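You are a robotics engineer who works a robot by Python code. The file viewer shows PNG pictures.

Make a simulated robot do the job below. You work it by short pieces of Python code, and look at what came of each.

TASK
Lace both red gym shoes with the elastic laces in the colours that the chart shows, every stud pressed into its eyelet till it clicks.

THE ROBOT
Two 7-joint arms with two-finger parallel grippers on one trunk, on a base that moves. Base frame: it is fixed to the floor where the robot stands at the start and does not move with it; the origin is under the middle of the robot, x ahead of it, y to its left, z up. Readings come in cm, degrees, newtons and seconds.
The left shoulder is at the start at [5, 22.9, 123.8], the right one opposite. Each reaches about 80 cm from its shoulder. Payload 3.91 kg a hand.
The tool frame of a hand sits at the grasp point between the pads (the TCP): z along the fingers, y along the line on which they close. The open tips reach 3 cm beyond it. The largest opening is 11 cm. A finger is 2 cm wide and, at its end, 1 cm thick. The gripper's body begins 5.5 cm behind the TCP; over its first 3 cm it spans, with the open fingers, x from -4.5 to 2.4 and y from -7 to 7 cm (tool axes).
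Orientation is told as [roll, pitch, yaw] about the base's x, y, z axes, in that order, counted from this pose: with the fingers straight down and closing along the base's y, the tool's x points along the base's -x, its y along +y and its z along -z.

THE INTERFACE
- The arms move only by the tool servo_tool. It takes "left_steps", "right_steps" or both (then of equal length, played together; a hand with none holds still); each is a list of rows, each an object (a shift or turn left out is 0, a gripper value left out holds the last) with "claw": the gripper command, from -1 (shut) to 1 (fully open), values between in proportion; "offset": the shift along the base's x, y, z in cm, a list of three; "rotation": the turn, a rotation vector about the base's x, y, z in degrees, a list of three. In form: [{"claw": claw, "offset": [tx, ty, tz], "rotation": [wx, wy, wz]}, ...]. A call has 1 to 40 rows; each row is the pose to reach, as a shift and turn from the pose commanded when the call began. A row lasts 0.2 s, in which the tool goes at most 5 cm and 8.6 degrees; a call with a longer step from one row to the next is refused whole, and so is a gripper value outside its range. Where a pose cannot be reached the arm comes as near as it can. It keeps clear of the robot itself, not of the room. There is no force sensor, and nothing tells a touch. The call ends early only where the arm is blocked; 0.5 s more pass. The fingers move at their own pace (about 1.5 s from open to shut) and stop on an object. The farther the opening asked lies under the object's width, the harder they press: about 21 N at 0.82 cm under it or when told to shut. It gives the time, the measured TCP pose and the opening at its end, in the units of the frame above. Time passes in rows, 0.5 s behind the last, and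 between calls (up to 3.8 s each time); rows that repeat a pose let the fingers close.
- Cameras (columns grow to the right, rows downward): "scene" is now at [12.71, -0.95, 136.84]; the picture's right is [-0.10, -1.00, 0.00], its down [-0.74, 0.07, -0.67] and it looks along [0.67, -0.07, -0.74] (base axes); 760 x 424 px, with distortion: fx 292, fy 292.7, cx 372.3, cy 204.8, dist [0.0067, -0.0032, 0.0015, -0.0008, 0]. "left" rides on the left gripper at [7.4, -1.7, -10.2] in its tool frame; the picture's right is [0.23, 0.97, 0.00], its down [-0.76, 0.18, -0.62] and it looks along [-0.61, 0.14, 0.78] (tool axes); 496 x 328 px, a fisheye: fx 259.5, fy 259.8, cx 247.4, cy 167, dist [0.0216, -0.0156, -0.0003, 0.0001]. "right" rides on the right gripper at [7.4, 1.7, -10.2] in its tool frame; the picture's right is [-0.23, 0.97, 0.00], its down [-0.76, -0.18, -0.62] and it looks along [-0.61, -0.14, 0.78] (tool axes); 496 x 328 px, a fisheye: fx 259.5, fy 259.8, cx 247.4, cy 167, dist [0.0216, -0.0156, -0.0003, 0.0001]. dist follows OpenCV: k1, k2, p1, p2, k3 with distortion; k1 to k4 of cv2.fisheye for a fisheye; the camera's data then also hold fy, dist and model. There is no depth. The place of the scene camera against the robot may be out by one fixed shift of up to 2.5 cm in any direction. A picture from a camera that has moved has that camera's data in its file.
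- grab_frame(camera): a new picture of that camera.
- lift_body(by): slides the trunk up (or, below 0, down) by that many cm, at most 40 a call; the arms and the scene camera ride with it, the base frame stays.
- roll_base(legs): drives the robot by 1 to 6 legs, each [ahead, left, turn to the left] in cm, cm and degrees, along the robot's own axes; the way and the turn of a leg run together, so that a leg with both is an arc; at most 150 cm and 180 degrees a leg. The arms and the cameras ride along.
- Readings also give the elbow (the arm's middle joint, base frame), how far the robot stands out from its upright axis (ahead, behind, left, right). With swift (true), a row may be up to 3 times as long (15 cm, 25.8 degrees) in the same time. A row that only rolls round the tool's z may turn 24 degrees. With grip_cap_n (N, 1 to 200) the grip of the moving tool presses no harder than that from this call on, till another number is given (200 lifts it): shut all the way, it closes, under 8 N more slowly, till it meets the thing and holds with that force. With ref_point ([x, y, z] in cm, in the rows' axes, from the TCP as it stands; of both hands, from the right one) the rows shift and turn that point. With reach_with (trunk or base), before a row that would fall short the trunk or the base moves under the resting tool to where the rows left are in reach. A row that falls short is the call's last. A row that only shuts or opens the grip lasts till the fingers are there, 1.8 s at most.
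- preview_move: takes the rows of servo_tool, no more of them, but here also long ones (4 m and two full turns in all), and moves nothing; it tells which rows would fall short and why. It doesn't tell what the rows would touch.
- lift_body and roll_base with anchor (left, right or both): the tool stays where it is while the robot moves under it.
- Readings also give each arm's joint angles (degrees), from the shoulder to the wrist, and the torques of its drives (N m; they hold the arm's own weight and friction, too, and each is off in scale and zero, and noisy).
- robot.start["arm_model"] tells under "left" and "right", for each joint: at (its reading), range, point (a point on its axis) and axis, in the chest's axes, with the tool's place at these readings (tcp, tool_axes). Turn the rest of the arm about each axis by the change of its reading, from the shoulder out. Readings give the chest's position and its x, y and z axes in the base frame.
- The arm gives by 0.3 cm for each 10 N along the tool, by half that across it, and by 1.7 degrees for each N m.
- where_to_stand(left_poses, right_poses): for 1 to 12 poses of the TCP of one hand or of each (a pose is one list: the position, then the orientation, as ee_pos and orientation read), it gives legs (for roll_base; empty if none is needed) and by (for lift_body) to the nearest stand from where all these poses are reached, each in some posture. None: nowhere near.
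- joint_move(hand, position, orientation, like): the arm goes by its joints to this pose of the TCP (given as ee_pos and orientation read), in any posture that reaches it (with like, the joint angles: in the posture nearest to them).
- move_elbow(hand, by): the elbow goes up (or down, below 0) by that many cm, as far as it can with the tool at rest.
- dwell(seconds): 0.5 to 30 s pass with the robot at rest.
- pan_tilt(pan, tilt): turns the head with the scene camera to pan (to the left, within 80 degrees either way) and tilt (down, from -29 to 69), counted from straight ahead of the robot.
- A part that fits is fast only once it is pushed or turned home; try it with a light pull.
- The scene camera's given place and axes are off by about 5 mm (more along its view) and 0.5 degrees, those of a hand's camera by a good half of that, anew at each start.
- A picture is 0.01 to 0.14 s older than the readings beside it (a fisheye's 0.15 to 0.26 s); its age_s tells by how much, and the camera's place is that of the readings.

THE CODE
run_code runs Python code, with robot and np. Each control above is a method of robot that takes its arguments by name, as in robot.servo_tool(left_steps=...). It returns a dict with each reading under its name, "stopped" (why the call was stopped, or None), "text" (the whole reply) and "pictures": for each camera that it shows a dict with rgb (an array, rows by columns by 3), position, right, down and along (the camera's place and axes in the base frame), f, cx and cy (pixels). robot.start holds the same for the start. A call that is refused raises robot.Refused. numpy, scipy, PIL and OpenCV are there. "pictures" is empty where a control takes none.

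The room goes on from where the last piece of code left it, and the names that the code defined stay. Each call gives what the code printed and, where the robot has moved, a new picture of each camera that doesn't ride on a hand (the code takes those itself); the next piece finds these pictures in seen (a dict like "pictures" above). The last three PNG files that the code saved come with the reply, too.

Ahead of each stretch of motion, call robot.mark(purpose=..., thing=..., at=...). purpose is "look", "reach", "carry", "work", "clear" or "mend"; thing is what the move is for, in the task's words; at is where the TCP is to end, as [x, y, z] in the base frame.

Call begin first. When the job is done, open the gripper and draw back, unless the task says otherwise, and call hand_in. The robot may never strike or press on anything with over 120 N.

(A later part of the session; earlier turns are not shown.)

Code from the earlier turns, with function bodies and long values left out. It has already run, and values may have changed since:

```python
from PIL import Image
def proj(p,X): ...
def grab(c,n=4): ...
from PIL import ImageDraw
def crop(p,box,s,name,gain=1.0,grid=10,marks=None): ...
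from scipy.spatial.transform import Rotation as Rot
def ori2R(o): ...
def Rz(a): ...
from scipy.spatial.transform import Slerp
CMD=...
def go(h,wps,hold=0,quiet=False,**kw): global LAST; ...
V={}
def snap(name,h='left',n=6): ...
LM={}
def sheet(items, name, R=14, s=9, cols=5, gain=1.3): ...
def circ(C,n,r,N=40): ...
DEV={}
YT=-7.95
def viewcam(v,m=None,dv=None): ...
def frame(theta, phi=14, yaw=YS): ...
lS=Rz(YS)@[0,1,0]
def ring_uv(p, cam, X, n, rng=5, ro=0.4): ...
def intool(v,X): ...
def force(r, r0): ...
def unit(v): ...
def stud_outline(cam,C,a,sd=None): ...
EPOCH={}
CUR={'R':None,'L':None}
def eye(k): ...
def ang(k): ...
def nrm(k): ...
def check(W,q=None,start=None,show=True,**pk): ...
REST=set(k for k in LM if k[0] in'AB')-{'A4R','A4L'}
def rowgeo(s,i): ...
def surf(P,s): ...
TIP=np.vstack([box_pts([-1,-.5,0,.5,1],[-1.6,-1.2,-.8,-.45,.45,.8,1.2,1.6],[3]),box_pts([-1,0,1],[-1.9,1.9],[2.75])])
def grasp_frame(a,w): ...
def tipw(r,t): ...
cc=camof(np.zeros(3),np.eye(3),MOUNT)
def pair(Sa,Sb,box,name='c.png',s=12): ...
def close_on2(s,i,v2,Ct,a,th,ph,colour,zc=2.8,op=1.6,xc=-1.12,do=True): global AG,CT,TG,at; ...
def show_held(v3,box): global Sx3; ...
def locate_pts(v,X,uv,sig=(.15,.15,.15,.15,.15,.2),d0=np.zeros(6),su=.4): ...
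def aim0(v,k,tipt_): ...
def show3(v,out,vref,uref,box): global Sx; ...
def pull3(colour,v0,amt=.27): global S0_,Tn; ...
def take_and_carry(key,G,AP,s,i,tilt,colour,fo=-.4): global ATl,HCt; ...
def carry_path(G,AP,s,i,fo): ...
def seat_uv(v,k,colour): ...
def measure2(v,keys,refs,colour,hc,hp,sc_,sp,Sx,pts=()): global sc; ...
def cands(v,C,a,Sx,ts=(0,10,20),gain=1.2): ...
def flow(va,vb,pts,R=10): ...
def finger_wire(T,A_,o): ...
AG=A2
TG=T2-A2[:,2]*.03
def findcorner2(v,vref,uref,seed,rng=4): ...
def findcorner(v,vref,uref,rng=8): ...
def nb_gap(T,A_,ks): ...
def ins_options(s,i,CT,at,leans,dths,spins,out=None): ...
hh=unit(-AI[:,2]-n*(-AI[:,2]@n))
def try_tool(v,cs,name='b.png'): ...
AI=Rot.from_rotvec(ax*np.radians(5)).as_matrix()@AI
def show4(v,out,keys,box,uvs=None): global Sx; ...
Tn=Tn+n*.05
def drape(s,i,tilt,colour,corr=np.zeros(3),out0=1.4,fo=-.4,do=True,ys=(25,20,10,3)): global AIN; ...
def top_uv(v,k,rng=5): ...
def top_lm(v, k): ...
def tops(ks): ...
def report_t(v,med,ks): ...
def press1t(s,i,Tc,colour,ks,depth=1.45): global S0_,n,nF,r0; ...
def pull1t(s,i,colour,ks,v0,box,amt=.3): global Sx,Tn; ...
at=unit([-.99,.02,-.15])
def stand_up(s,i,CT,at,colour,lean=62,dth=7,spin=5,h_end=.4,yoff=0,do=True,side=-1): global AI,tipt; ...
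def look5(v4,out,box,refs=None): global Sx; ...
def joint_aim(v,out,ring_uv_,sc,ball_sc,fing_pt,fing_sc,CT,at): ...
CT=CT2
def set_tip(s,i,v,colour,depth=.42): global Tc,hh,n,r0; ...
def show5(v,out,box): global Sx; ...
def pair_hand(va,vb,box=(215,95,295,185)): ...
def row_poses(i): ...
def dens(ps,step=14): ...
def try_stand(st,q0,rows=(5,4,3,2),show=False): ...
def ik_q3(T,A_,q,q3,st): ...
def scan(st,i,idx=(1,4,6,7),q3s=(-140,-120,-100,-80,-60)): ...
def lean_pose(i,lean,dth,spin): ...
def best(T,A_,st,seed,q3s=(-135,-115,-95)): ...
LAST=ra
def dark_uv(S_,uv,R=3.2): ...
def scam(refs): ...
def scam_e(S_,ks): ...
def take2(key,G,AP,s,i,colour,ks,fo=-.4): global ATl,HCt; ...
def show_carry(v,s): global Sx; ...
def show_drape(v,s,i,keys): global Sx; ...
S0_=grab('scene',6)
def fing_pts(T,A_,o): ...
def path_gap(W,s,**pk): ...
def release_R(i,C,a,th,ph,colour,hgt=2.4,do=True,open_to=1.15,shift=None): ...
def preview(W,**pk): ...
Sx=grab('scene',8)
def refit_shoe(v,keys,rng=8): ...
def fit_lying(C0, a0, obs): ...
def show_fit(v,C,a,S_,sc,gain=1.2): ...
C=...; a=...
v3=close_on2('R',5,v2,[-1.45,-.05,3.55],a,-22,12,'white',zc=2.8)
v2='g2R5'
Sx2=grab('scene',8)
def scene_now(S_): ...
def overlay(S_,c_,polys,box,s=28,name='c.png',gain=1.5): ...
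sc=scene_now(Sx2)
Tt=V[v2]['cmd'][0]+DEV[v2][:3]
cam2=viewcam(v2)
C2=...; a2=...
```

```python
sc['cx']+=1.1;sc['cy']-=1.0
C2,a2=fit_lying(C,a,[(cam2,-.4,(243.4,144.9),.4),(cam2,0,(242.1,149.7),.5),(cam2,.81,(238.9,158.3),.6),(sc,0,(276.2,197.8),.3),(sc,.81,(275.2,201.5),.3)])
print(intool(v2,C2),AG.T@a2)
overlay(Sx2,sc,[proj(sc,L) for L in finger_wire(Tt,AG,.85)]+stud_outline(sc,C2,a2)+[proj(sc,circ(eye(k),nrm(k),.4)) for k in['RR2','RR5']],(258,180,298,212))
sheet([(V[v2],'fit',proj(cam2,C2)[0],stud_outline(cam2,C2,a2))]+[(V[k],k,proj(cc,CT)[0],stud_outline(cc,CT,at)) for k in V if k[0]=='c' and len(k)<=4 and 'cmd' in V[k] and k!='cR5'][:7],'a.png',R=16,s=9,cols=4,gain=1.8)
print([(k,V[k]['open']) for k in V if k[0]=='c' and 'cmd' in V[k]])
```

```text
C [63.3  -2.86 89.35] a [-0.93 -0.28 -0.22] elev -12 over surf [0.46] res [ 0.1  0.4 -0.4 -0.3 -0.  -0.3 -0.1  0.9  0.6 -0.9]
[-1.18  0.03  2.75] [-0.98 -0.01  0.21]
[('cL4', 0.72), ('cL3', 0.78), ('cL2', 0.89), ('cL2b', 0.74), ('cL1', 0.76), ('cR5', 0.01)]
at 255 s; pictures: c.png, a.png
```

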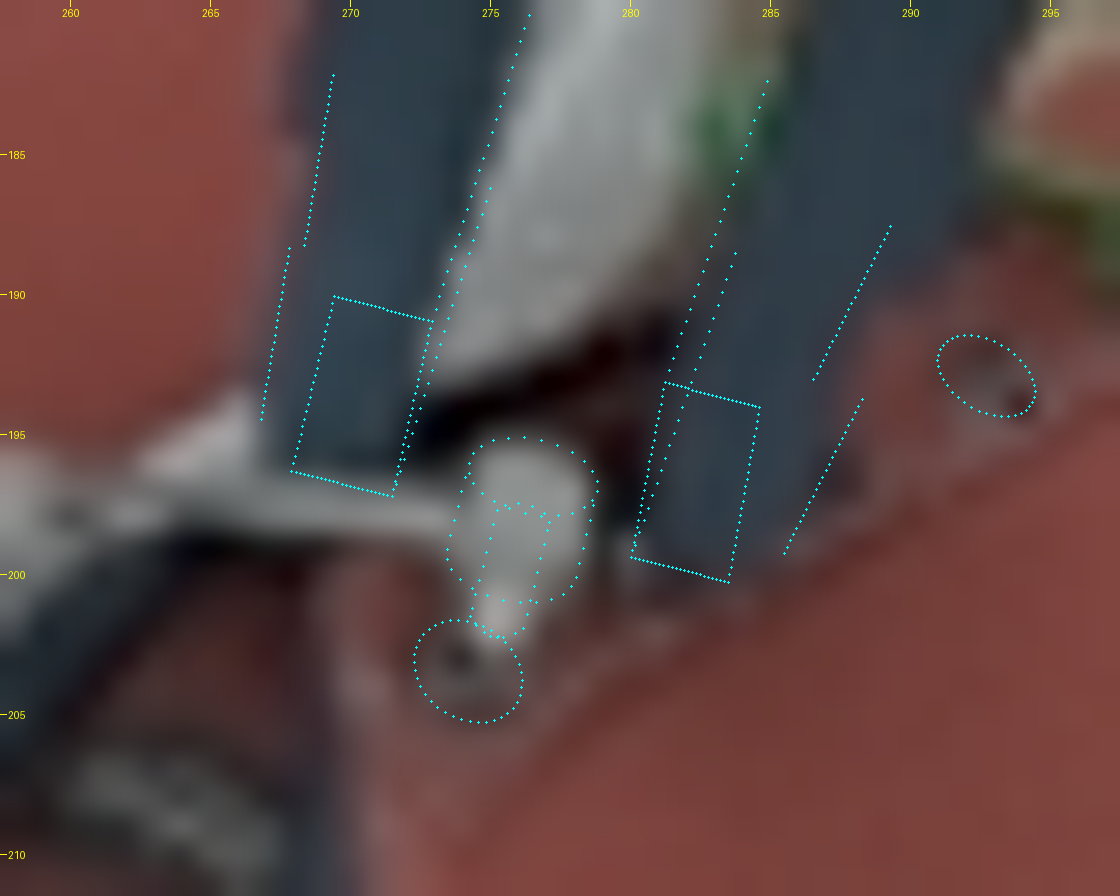

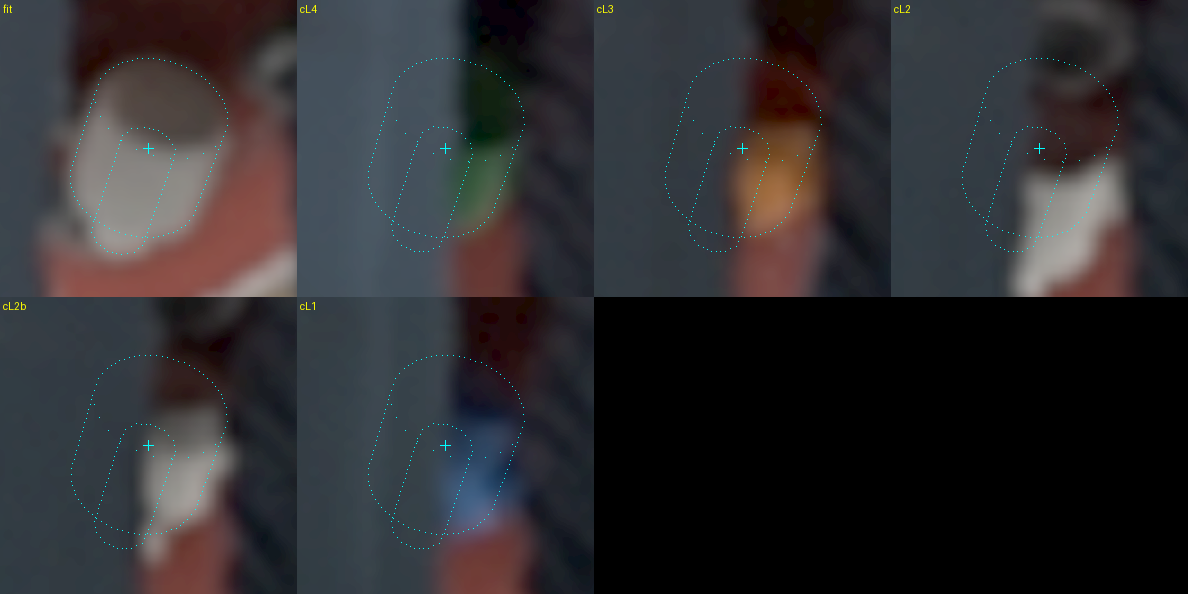

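```python
ag=Rz(-7)@a2;print(ag,ag@lS,a2@lS)
T0,A0=CMD['left'][:2];Cc=T0+A0@np.array([-1.19,.03,2.77])
AG=grasp_frame(ag,-frame(-22,12)[:,2]);CT=np.array([-1.02,0,2.75]);TG=Cc-AG@CT;at=AG.T@ag
P=(TIP[:40]+np.outer(np.sign(TIP[:40,1]),[0,.3,0]))@AG.T+TG+DEV[v2][:3];print('gap',(P[:,2]-surf(P,'R')).min(),'RR4 in tool',AG.T@(eye('RR4')-TG-DEV[v2][:3]),'RL5 head',AG.T@(eye('RL5')+nrm('RL5')*.3-TG))
robot.mark(purpose='mend',thing='white lace, loose stud',at=TG.tolist())
go('left',[(TG,AG,1.4)],hold=1)
v2b='g3R5';snap(v2b,n=4)
sheet([(V[v2b],'plan',proj(cc,CT)[0],stud_outline(cc,CT,at)),(V[v2b],'raw',proj(cc,CT)[0],[])],'a.png',R=20,s=14,cols=2,gain=1.7)
Sx2=grab('scene',8);crop(Sx2,(258,180,296,212),28,'c.png',1.3,grid=5)
```

```text
[-0.96 -0.17 -0.22] -0.31618951364116715 -0.4264162728288413
gap 0.03583130783577815 RR4 in tool [-0.33  0.86  3.21] RL5 head [-0.4  -3.06  5.03]
t 256.1 rows 2 stop None pos [64.73, -3.68, 92.0] err [-0.   -0.04  0.23] [-0.05  0.16 -0.22] open 1.41 q [87.1, 59.8, -92.3, 91.0, -103.8, 107.0, 57.3] chest z 112.74
at 257 s; pictures: scene, a.png, c.png
```

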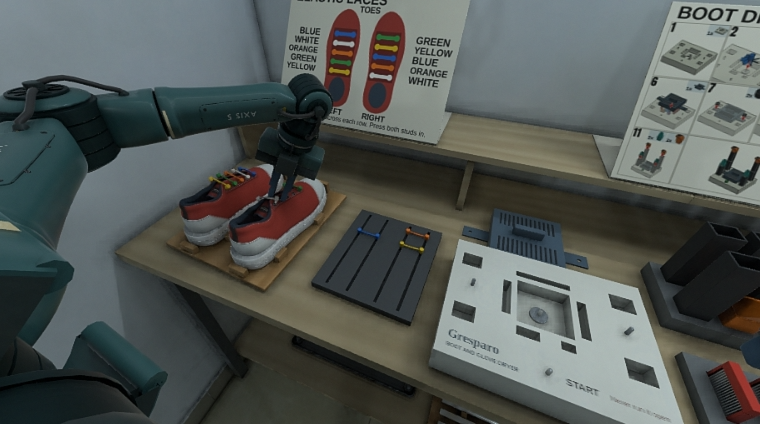

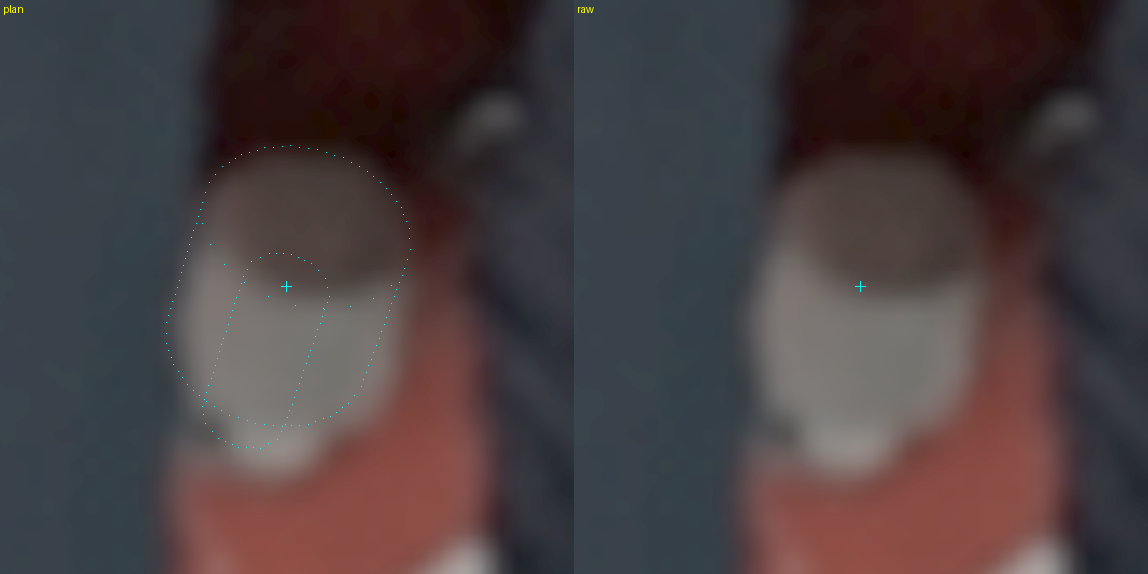

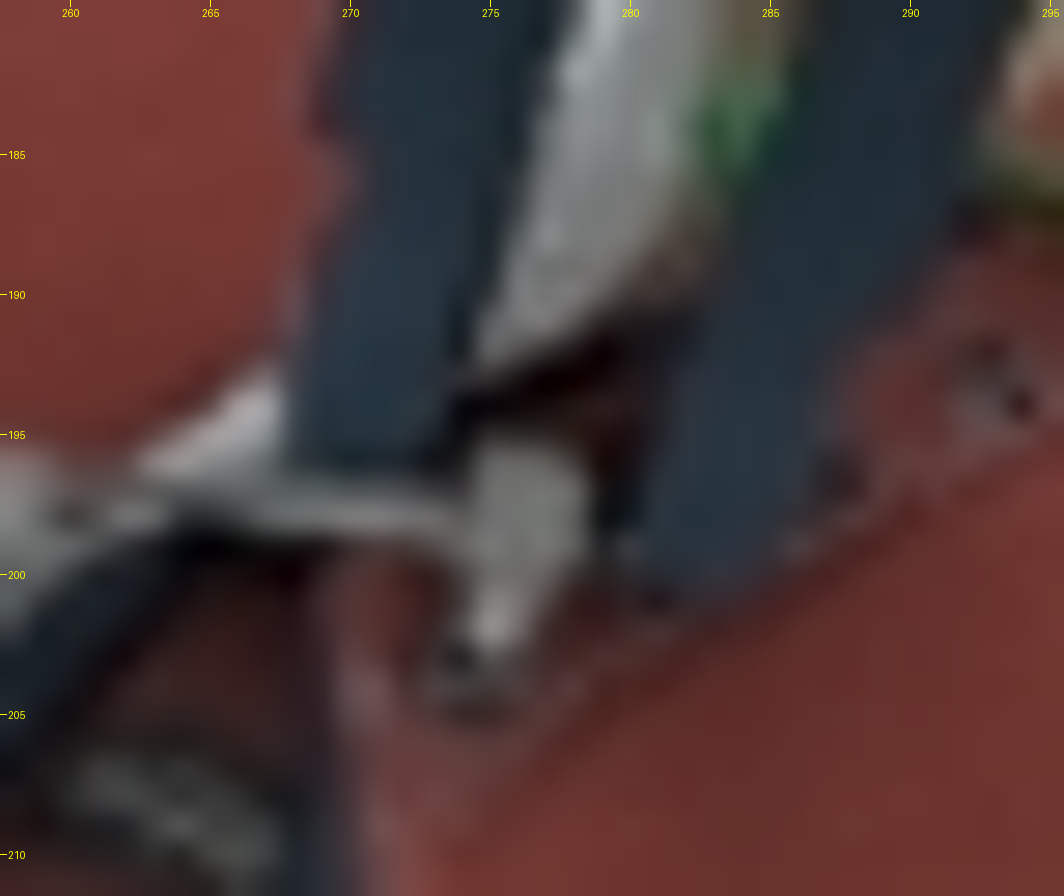

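```python
r0=LAST
go('left',[(TG,AG,0)],hold=1,grip_cap_n=7)
print(force(LAST,r0))
if LAST['left_opening']>.6: go('left',[(TG,AG,0)],hold=1,grip_cap_n=200)
v3='cR5b';snap(v3);EPOCH[v3]=dict(CUR);show_held(v3,(258,180,296,212))
```

```text
t 257.7 rows 2 stop None pos [64.73, -3.67, 92.03] err [-0.   -0.03  0.26] [-0.24  0.1  -0.01] open 0.76 q [87.1, 59.8, -92.3, 91.0, -103.8, 107.0, 57.4] chest z 112.75
[ 0.62  0.32 -0.65]
t 258.2 rows 2 stop None pos [64.73, -3.67, 92.03] err [-0.   -0.03  0.26] [-0.24  0.1  -0.01] open 0.76 q [87.1, 59.8, -92.3, 91.0, -103.8, 107.0, 57.4] chest z 112.75
at 258 s; pictures: scene, c.png, a.png
```

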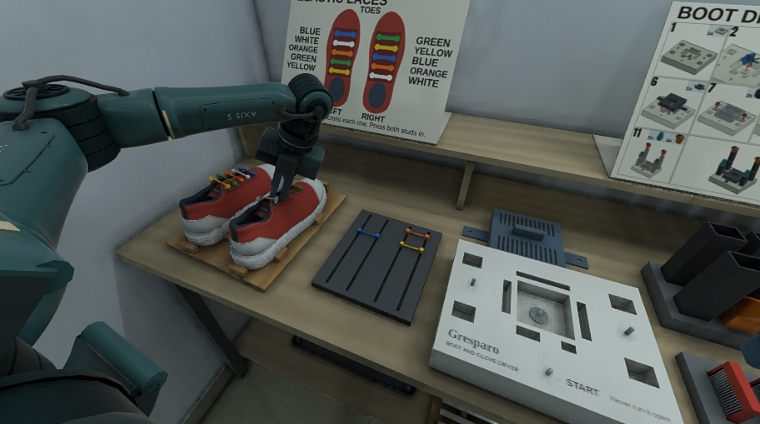

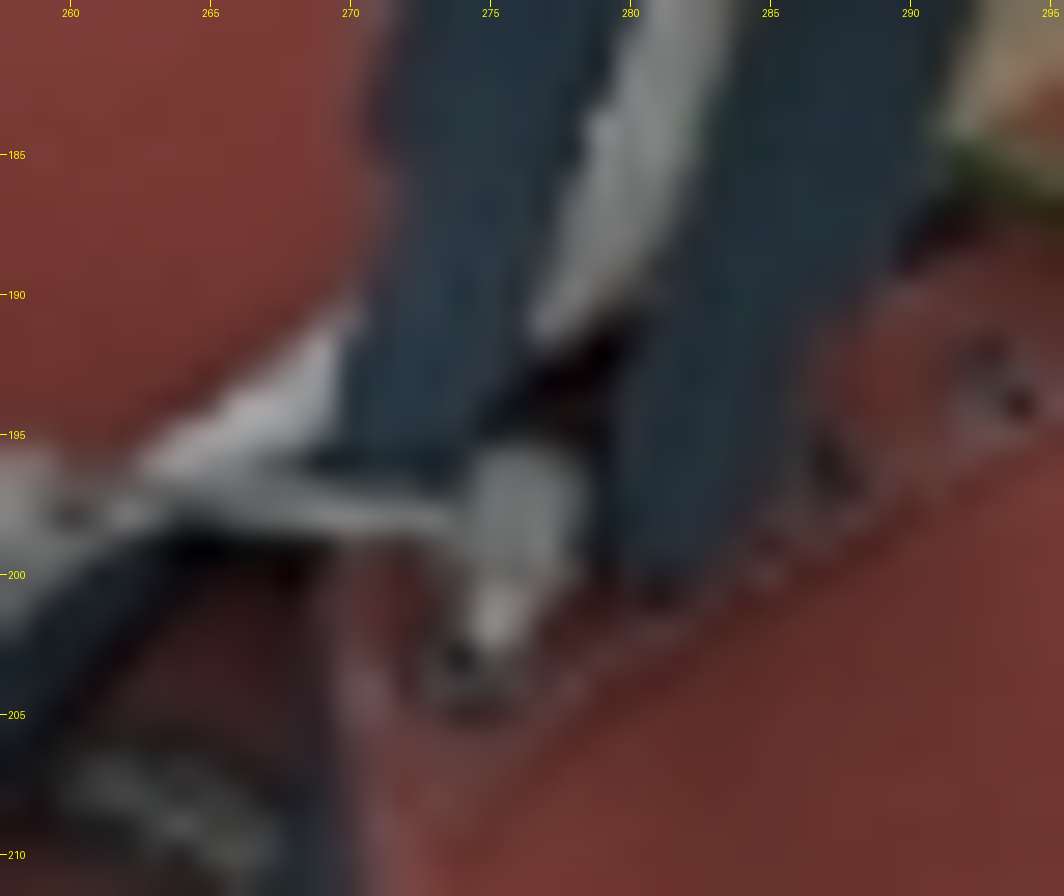

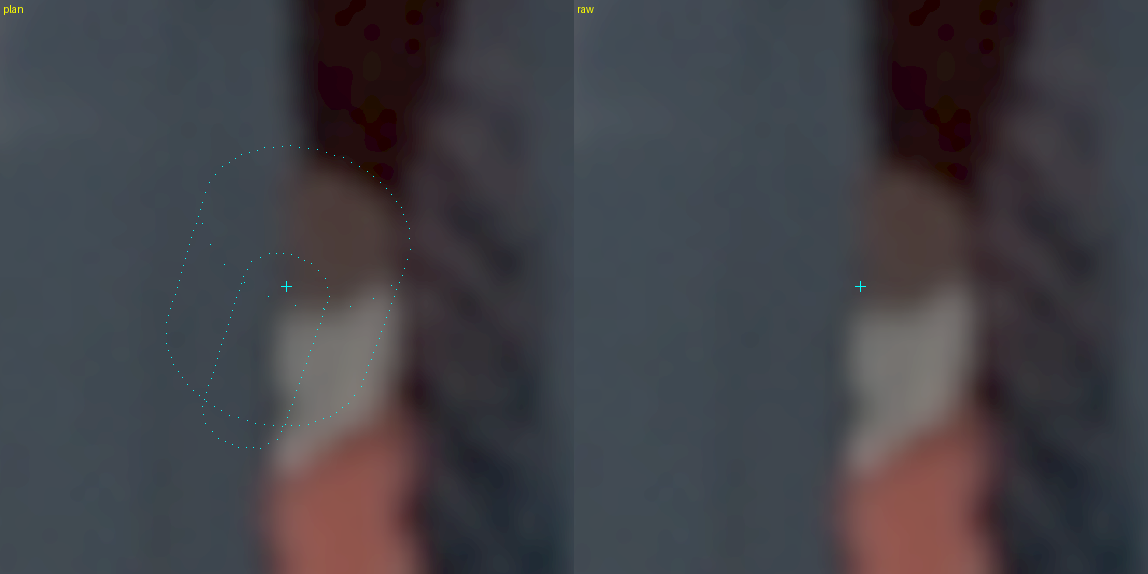

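```python
print(proj(cc,CT))
CT=np.array([-1.08,0,2.73]);at=unit(np.array([-.99,.03,.14]))
sheet([(V[v3],'fit',proj(cc,CT)[0],stud_outline(cc,CT,at)),(V[v3],'raw',proj(cc,CT)[0],[])],'a.png',R=16,s=14,cols=2,gain=1.7)
ins_options('R',5,CT,at,(64,68,72),(2,6),(14,22))
for lean,dth,spin in[(66,4,22),(70,4,22),(68,6,28)]: stand_up('R',5,CT,at,'white',lean,dth,spin,h_end=.4,do=False)
```

```text
[[241.93 147.22]]
lean 64 dth 2 spin 14 off 18 wall 27.8 shoe 0.8 tip 0.59 neighbour 9.00
lean 64 dth 2 spin 22 off 18 wall 27.2 shoe 1.0 tip 0.60 neighbour 9.00
lean 64 dth 6 spin 14 off 18 wall 27.2 shoe 0.8 tip 0.52 neighbour 9.00
lean 64 dth 6 spin 22 off 17 wall 26.5 shoe 1.0 tip 0.53 neighbour 9.00
lean 68 dth 2 spin 14 off 14 wall 27.4 shoe 0.3 tip 0.61 neighbour 9.00
lean 68 dth 2 spin 22 off 14 wall 26.5 shoe 0.8 tip 0.63 neighbour 9.00
lean 68 dth 6 spin 14 off 15 wall 26.9 shoe 0.3 tip 0.54 neighbour 9.00
lean 68 dth 6 spin 22 off 14 wall 25.8 shoe 0.8 tip 0.56 neighbour 9.00
lean 72 dth 2 spin 14 off 10 wall 26.9 shoe -0.2 tip 0.64 neighbour 9.00
lean 72 dth 2 spin 22 off 10 wall 25.8 shoe 0.4 tip 0.66 neighbour 9.00
lean 72 dth 6 spin 14 off 11 wall 26.3 shoe -0.2 tip 0.57 neighbour 9.00
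lean 72 dth 6 spin 22 off 11 wall 25.1 shoe 0.4 tip 0.58 neighbour 9.00
off axis 15 head to head [4.3, 4.6, 5.0, 5.1, 5.2, 5.2] tip gap 0.36 neighbour 9.0
13 {'wall': 27.1, 'shoe': 1.3, 'shelf': 14.4, 'box': 9.0, 'elbow': 10.4, 'ikerr': 0.0} [  79.  101. -102.  132. -155.   36.   24.]
off axis 12 head to head [4.3, 4.7, 5.0, 5.1, 5.2, 5.2] tip gap 0.36 neighbour 9.0
13 {'wall': 26.4, 'shoe': 0.8, 'shelf': 14.4, 'box': 9.0, 'elbow': 10.4, 'ikerr': 0.0} [  79.  103. -104.  132. -160.   30.   27.]
off axis 13 head to head [4.3, 4.7, 5.0, 5.1, 5.2, 5.2] tip gap 0.36 neighbour 9.0
13 {'wall': 25.6, 'shoe': 1.4, 'shelf': 14.4, 'box': 9.0, 'elbow': 10.4, 'ikerr': 0.0} [  79.  103. -100.  129. -137.   28.    7.]
at 258 s; pictures: a.png
```

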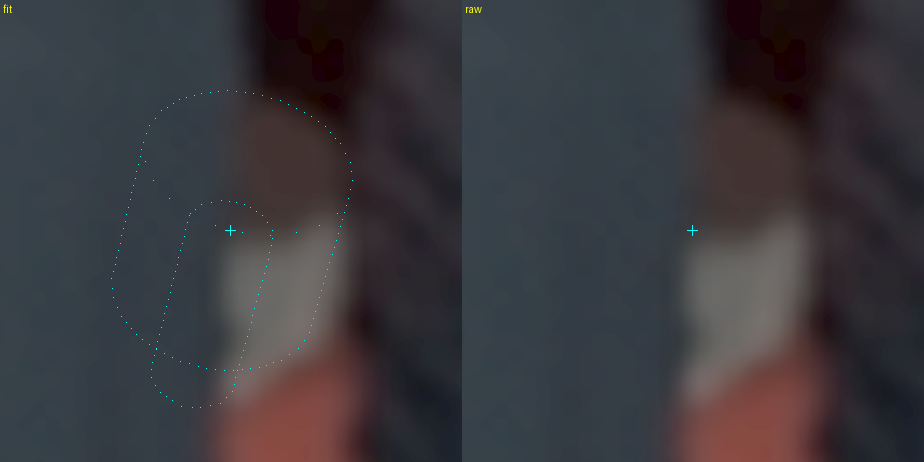

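```python
v4=stand_up('R',5,CT,at,'white',68,3,26,h_end=.4)
look5(v4,'RR5',(252,180,300,215))
```

```text
off axis 13 head to head [4.3, 4.7, 5.0, 5.2, 5.2, 5.2] tip gap 0.36 neighbour 9.0
13 {'wall': 26.5, 'shoe': 1.3, 'shelf': 14.4, 'box': 9.0, 'elbow': 10.4, 'ikerr': 0.0} [  79.  102. -101.  131. -146.   32.   14.]
t 261.5 rows 15 stop None pos [60.59, -4.16, 92.24] err [0.01 0.09 0.14] [-0.15  0.01 -0.21] open 0.78 q [77.7, 102.7, -98.1, 130.7, -143.8, 31.8, 12.2] chest z 112.35
elbow gap 10.642019999999995 [23.59, 16.78, 113.1]
at 262 s; pictures: scene, c.png, a.png, b.png
```

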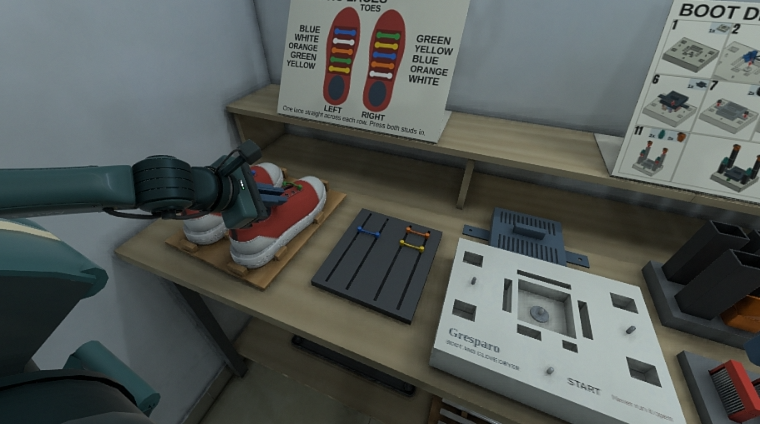

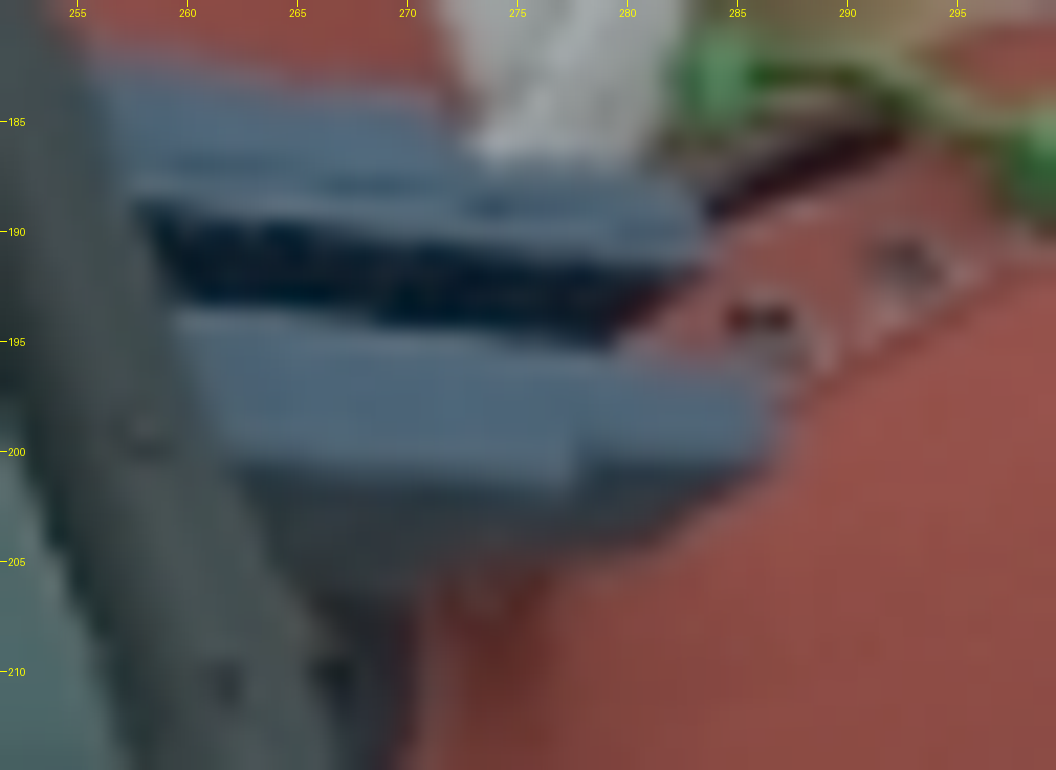

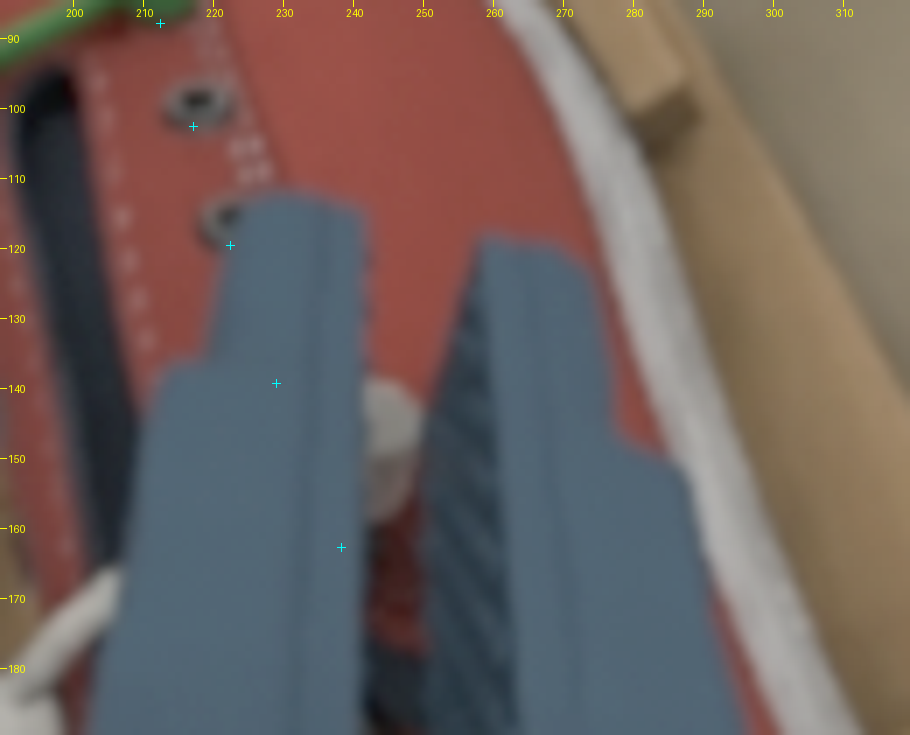

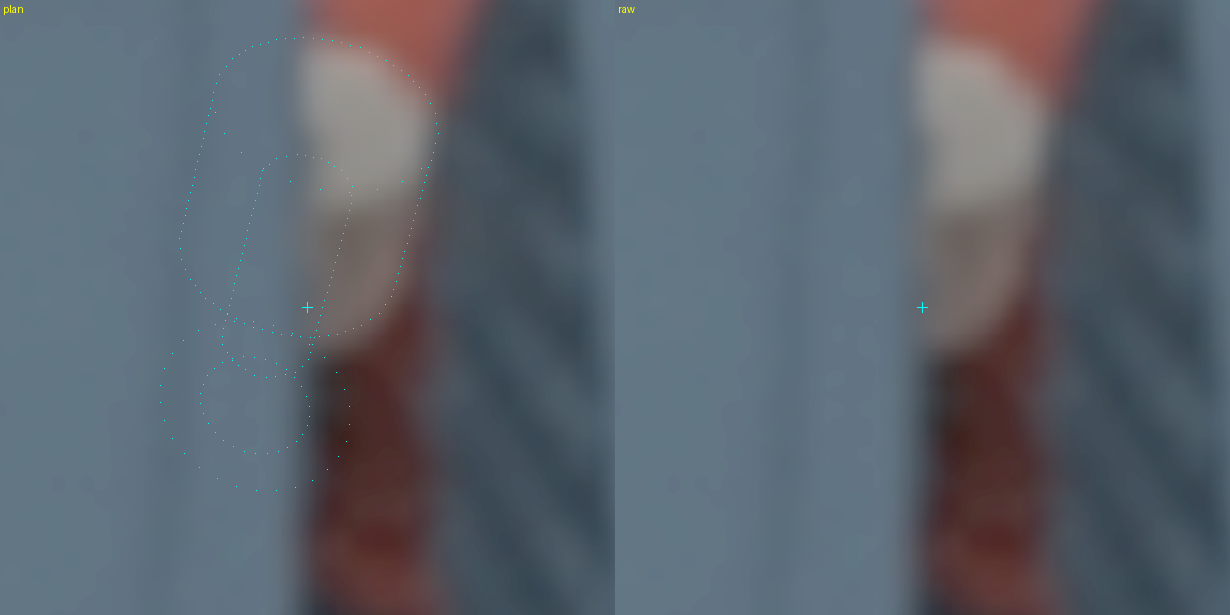

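```python
def sc_from(refs):
    c_=scene_now(None);d=np.mean([np.array(r_[1:3])-proj(c_,eye(r_[0])+nrm(r_[0])*r_[3])[0] for r_ in refs],0);c_['cx']+=d[0];c_['cy']+=d[1];print('scene shift',d);return c_
for k in['RR2','RR3']: print(k,ring_uv(V[v4],viewcam(v4),eye(k),nrm(k),rng=4),proj(viewcam(v4),eye(k)))
locate_pts(v4,[eye('RR2'),eye('RR3'),eye('RR5')],[(217.8,99.9),(223.3,116.6),(238.4,160.3)],d0=np.array([.01,.05,.1,0,0,0]),su=.5)
cam=viewcam(v4);sc=sc_from([('RR2',292.6,191.6,0),('RR3',286.3,194.6,0),('RL1',284.2,182.7,.5)])
Tt=V[v4]['cmd'][0]+DEV[v4][:3]
overlay(Sx,sc,[proj(sc,L) for L in finger_wire(Tt,AI,.39)]+[proj(sc,circ(eye(k),nrm(k),.4)) for k in['RR2','RR3','RR5']],(262,180,302,212))
im=crop(V[v4],(190,70,270,185),9,'a.png',1.7,grid=10);d=ImageDraw.Draw(im)
for P in [proj(cam,circ(eye('RR%d'%j),nrm('RR%d'%j),r_,30)) for j in(2,3,5) for r_ in(.2,.42)]+stud_outline(cam,eye('RL5')+nrm('RL5')*.47,-nrm('RL5'))+stud_outline(cam,eye('RR1')+nrm('RR1')*.47,-nrm('RR1')):
    for u,w in P: d.point(((u-190+.5)*9,(w-70+.5)*9),fill='cyan')
im.save('a.png');aim0(v4,'RR5',CT+at*1.0)
```

```text
RR2 (array([218.08,  99.43]), np.float64(0.209503063036744)) [[217.08 102.53]]
RR3 (array([223.41, 116.72]), np.float64(0.14629429186654852)) [[222.41 119.62]]
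iR5 [-0.09  0.19  0.    0.02  0.01  0.12] [-0.3  0.3 -0.7  0.8  0.8 -0.7]
scene shift [ 1.32 -1.07]
RR5 eyelet in tool [-2.27  0.08  3.12] tip above 0.27 sideways [0.06 0.06 0.16]
at 262 s; pictures: c.png, a.png
```

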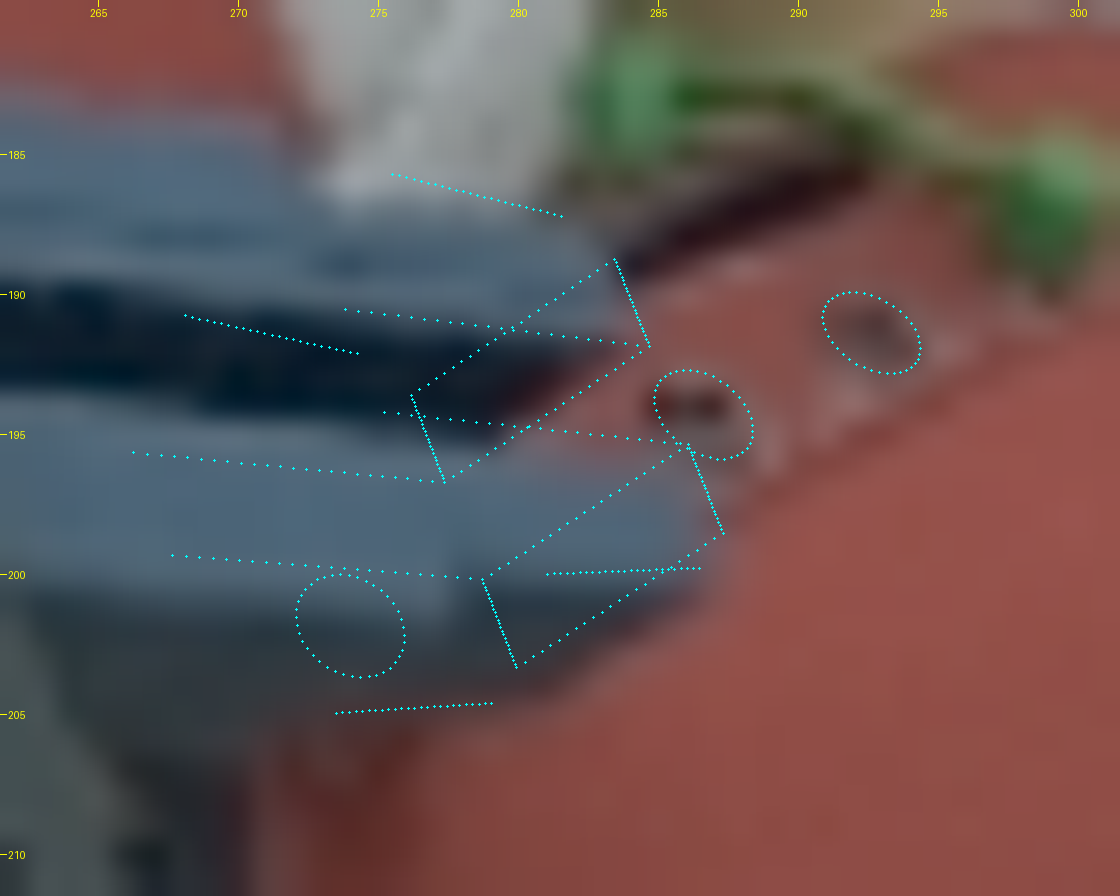

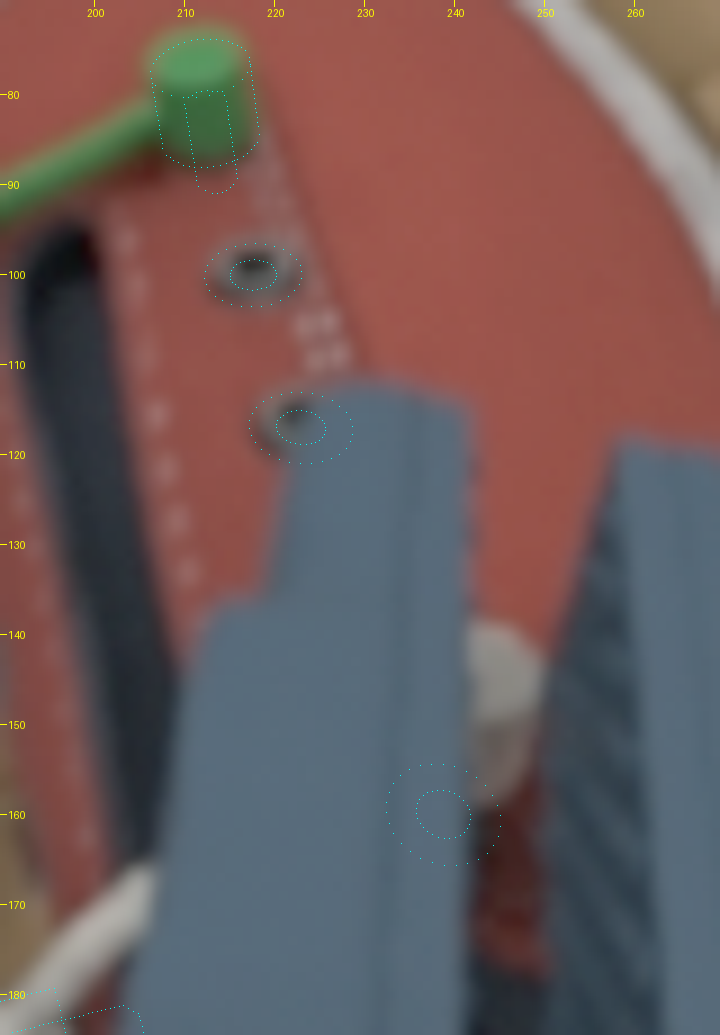

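```python
at=unit(np.array([-.99,-.02,.14]));n=nrm('RR5')
Tc=aim0(v4,'RR5',CT+at*.81-AI.T@n*.19)
def press4(s,i,Tc,colour,depth=1.5,heel=.25,h0=.12):
    global n,r0,hh
    med,out,sg,rid=rowgeo(s,i);n=nrm(out);r0=LAST;hh=unit(-AI[:,2]-n*(-AI[:,2]@n))
    robot.mark(purpose='work',thing=colour+' lace, second stud',at=(Tc-n*depth).tolist())
    return go('left',[(Tc+n*h0,AI,None),(Tc-n*.15,AI,None),(Tc-n*.55+hh*heel*.25,AI,None),(Tc-n*(.55+depth)/2+hh*heel*.6,AI,None),(Tc-n*depth+hh*heel,AI,None)],hold=2)
def show6(v,out,box=(255,178,305,215)):
    global Sx
    r=LAST;snap(v);EPOCH[v]=dict(CUR)
    F=CMD['left'][1]@force(r,r0);dd=tipw(LAST,CT)-tipw(r0,CT)
    print('F axial %.1f heelward %.1f side %.1f'%(F@-n,F@hh,F@AI[:,1]),'open',r['left_opening'],'travel %.2f heelward %.2f side %.2f'%(dd@n,dd@hh,dd@AI[:,1]))
    Sx=grab('scene',6);crop(Sx,box,20,'c.png',1.5,grid=5)
    a_=crop(V[v4],(195,70,275,185),7,'a.png',1.8);b_=crop(V[v],(195,70,275,185),7,'a.png',1.8);im=Image.new('RGB',(a_.width*2,a_.height));im.paste(a_,(0,0));im.paste(b_,(a_.width,0));im.save('a.png')
r=press4('R',5,Tc,'white',depth=1.5,heel=.22);show6('pRR5','RR5')
```

```text
RR5 eyelet in tool [-2.27  0.08  3.12] tip above 0.27 sideways [0.04 0.11 0.12]
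t 263.0 rows 7 stop None pos [60.59, -3.56, 91.54] err [ 0.07 -0.5   0.76] [-0.48 -0.88 -0.79] open 0.77 q [77.1, 103.3, -99.8, 129.3, -146.6, 27.8, 13.2] chest z 112.31
F axial 12.0 heelward 1.3 side 3.0 open 0.77 travel -0.88 heelward -0.03 side -0.00
at 263 s; pictures: scene, c.png, a.png
```

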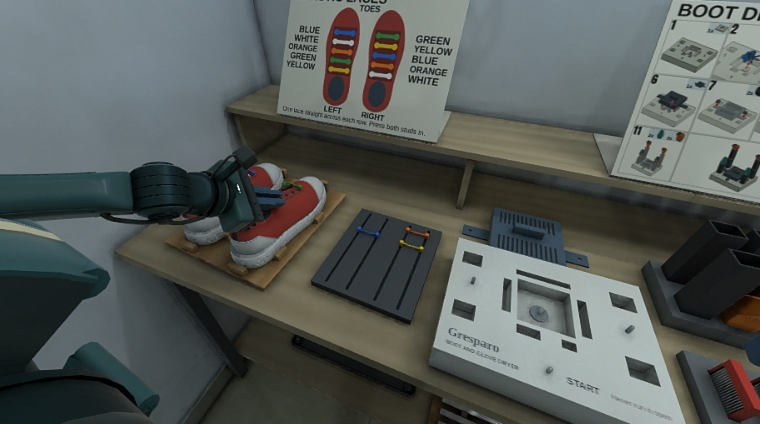

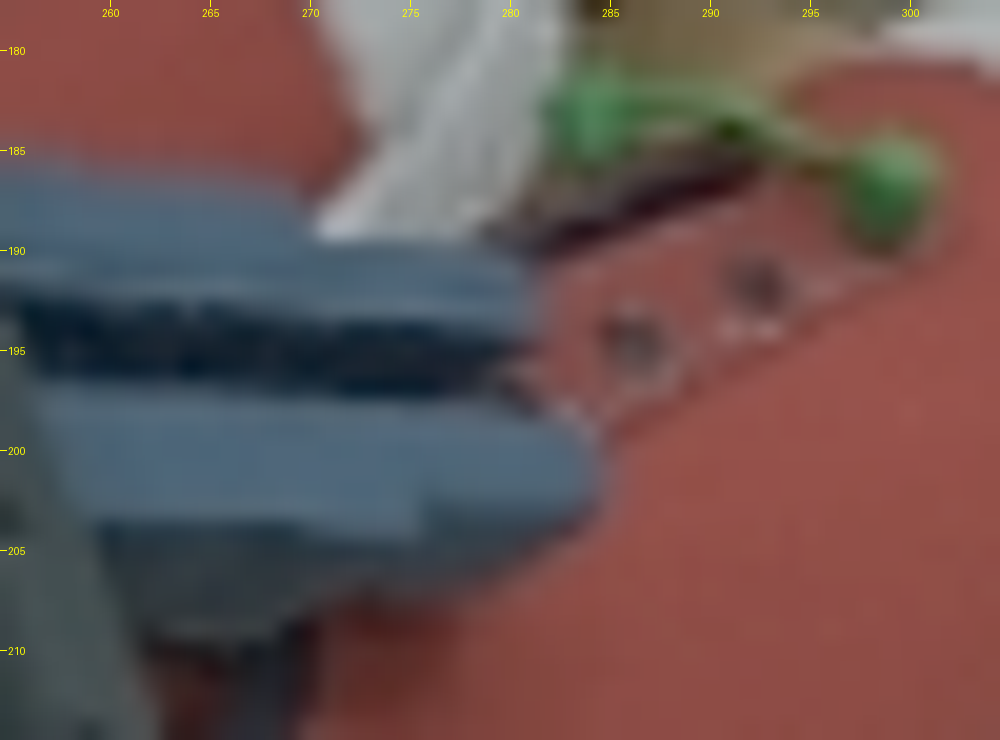

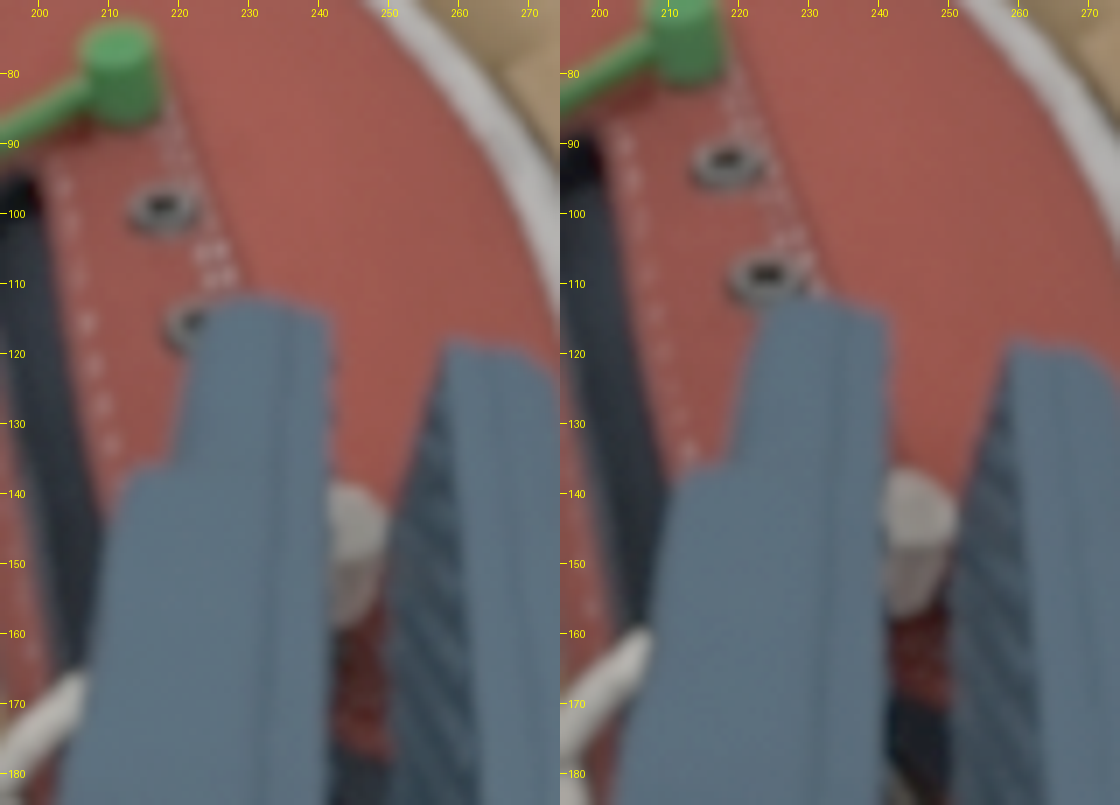

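```python
vv='pRR5';e=np.array(LAST['left_ee_pos'])-CMD['left'][0];e0=np.array(r0['left_ee_pos'])-V[v4]['cmd'][0]
dr=np.degrees(Rot.from_matrix(ori2R(LAST['left_orientation'])@CMD['left'][1].T).as_rotvec())
locate_pts(vv,[eye('RR2'),eye('RR3')],[(218.3,93.2),(223.9,109.6)],d0=np.r_[DEV[v4][:3]+e-e0,dr],su=.4)
Et=intool(vv,eye('RR5'));nt=AI.T@n;print('eyelet in tool',Et,'head over eyelet',((CT+[.13,0,0])-Et)@nt,proj(cc,Et+nt*.47))
r=pull3('white',v4,amt=.4);show6('uRR5','RR5')
a_=crop(V['pRR5'],(195,70,275,185),7,'a.png',1.8);b_=crop(V['uRR5'],(195,70,275,185),7,'a.png',1.8);im=Image.new('RGB',(a_.width*2,a_.height));im.paste(a_,(0,0));im.paste(b_,(a_.width,0));im.save('a.png')
pair(S0_,Sx,(260,175,310,212))
```

```text
pRR5 [-0.08 -0.39  0.59 -0.48 -0.87 -0.79] [-0.1 -0.   0.1  0.1]
eyelet in tool [-1.43  0.03  2.79] head over eyelet 0.47239914589630017 [[242.84 148.2 ]]
t 263.9 rows 4 stop None pos [60.66, -3.95, 91.71] err [ 0.06  0.05 -0.04] [0.01 0.15 0.13] open 0.79 q [77.1, 102.6, -98.3, 130.1, -144.4, 31.0, 12.6] chest z 112.19
F axial -2.6 heelward 1.8 side -1.6 open 0.79 travel -0.55 heelward -0.15 side 0.11
at 264 s; pictures: scene, a.png, c.png
```

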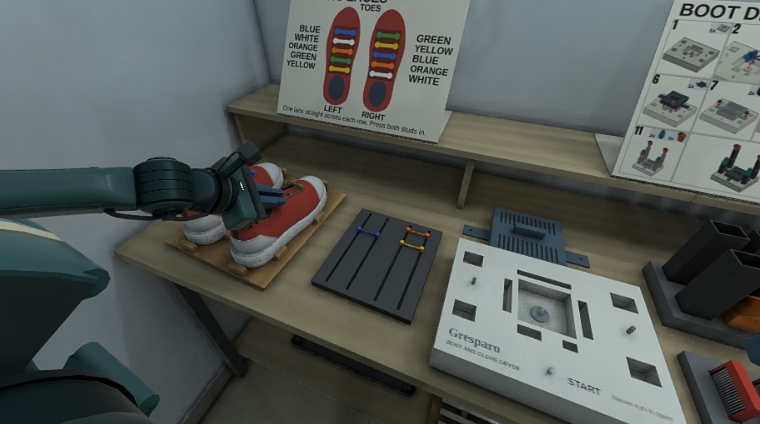

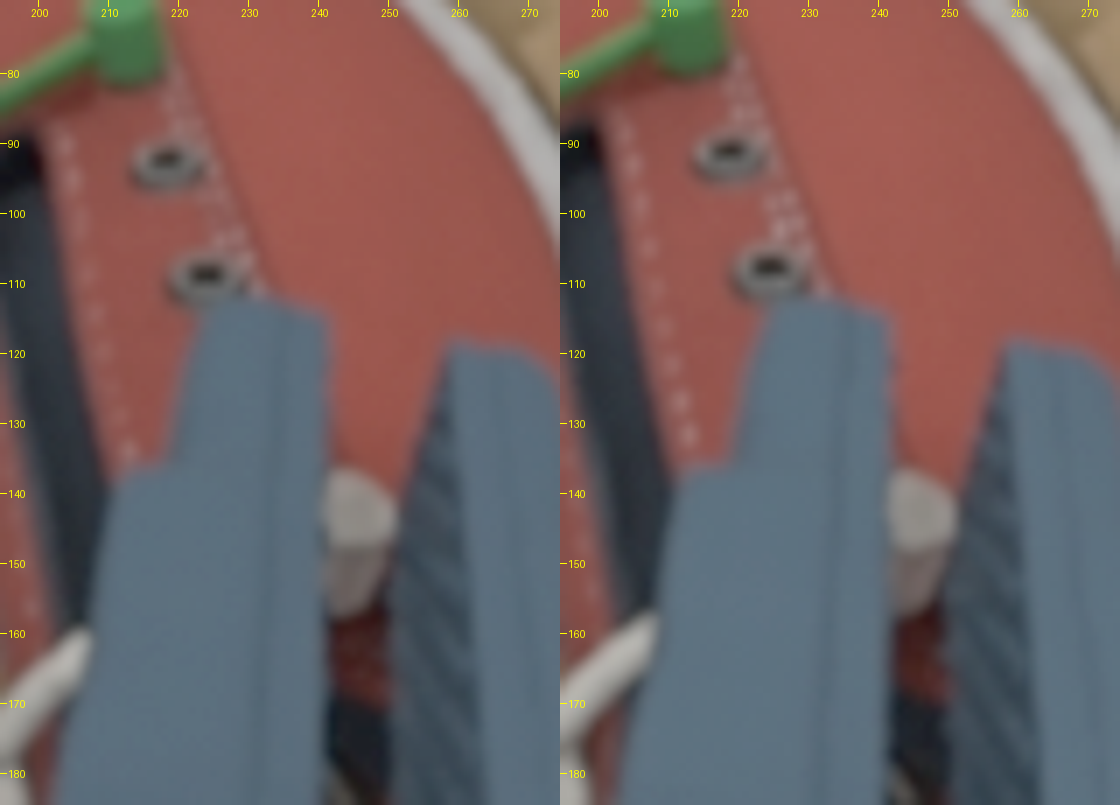

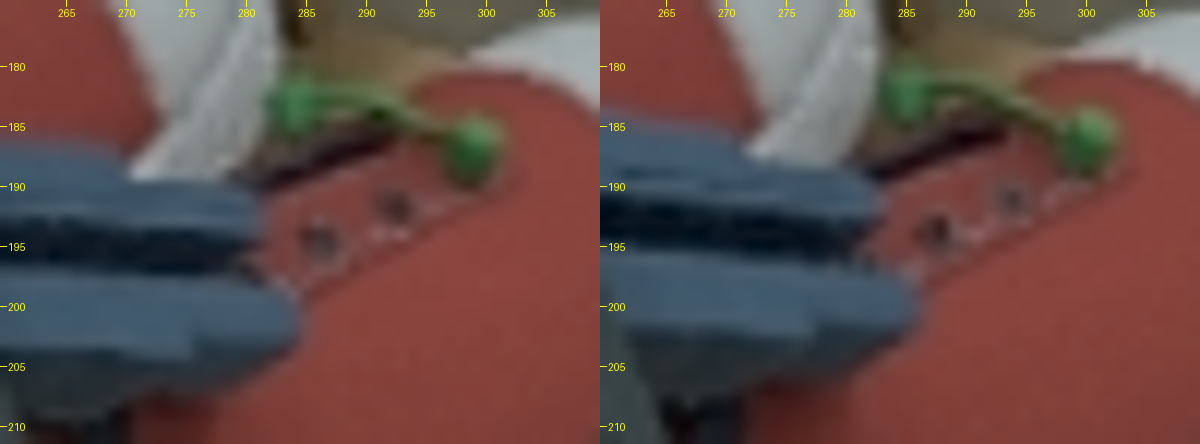

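```python
def leave_R(key,pre,colour,prev_colour,mid,t=.45,open_to=1.4,do=True):
    A_=frame(pre,0,YT);sl=Slerp([0,1],Rot.from_matrix([AI,A_]));G=LM[key]-[0,0,.52]-A_@[0,0,3]
    W=[(Tn+n*1.9,AI,open_to,.5),(np.array(mid,float),sl(t).as_matrix(),2.3),(G+[0,0,6],A_,2.3),(G+[0,0,2.2],A_,2.2,.6)]
    check(W);print(path_gap(W,'R')[:8])
    if not do: return
    robot.mark(purpose='clear',thing=prev_colour+' lace',at=W[0][0].tolist())
    go('left',[(Tn+n*.1,AI,None),(Tn+n*.1,AI,open_to)],quiet=True)
    robot.mark(purpose='reach',thing=colour+' lace',at=G.tolist())
    r=go('left',W,hold=2);print('elbow',r['left_elbow'])
    v='h'+key;snap(v);DEV[v]=np.r_[np.array(r['left_ee_pos'])-CMD['left'][0],0,0,0];cam=viewcam(v)
    print({k:proj(cam,LM[k])[0].round(0) for k in sorted(REST)})
    crop(V[v],(120,0,460,200),3,'a.png',1.3,grid=20,marks=proj(cam,[LM[k] for k in REST]))
    S_=grab('scene',6);crop(S_,(245,160,325,225),12,'c.png',1.2,grid=10)
    return v,G,A_
leave_R('B1L',-10,'orange','white',(64,-13,95),do=False)
```

```text
14 {'wall': 27.2, 'shoe': 2.3, 'shelf': 9.3, 'box': 6.6, 'elbow': 10.4, 'ikerr': 0.0} [  81.   23.  -93.   66. -102.   89.  -42.]
[3.9, 9, 9, 9, 9, 9, 9, 9]
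at 264 s; pictures: none, as the robot has not moved
```

```python
v,G,AP=leave_R('B1L',-10,'orange','white',(64,-13,95))
```

```text
14 {'wall': 27.2, 'shoe': 2.3, 'shelf': 9.3, 'box': 6.6, 'elbow': 10.4, 'ikerr': 0.0} [  81.   23.  -93.   66. -102.   89.  -42.]
[3.9, 9, 9, 9, 9, 9, 9, 9]
t 268.1 rows 16 stop None pos [71.42, -29.69, 85.06] err [ 0.08 -0.02  0.12] [0.23 0.17 0.19] open 2.3 q [83.0, 23.1, -95.2, 66.1, -99.5, 87.8, -41.9] chest z 112.82
elbow [52.57, -10.33, 109.16]
{'A2L': array([268., 207.]), 'A2R': array([282., 178.]), 'B1L': array([248., 113.]), 'B1R': array([266.,  52.]), 'B2L': array([309., 127.]), 'B2R': array([336.,  71.])}
at 268 s; pictures: scene, a.png, c.png
```

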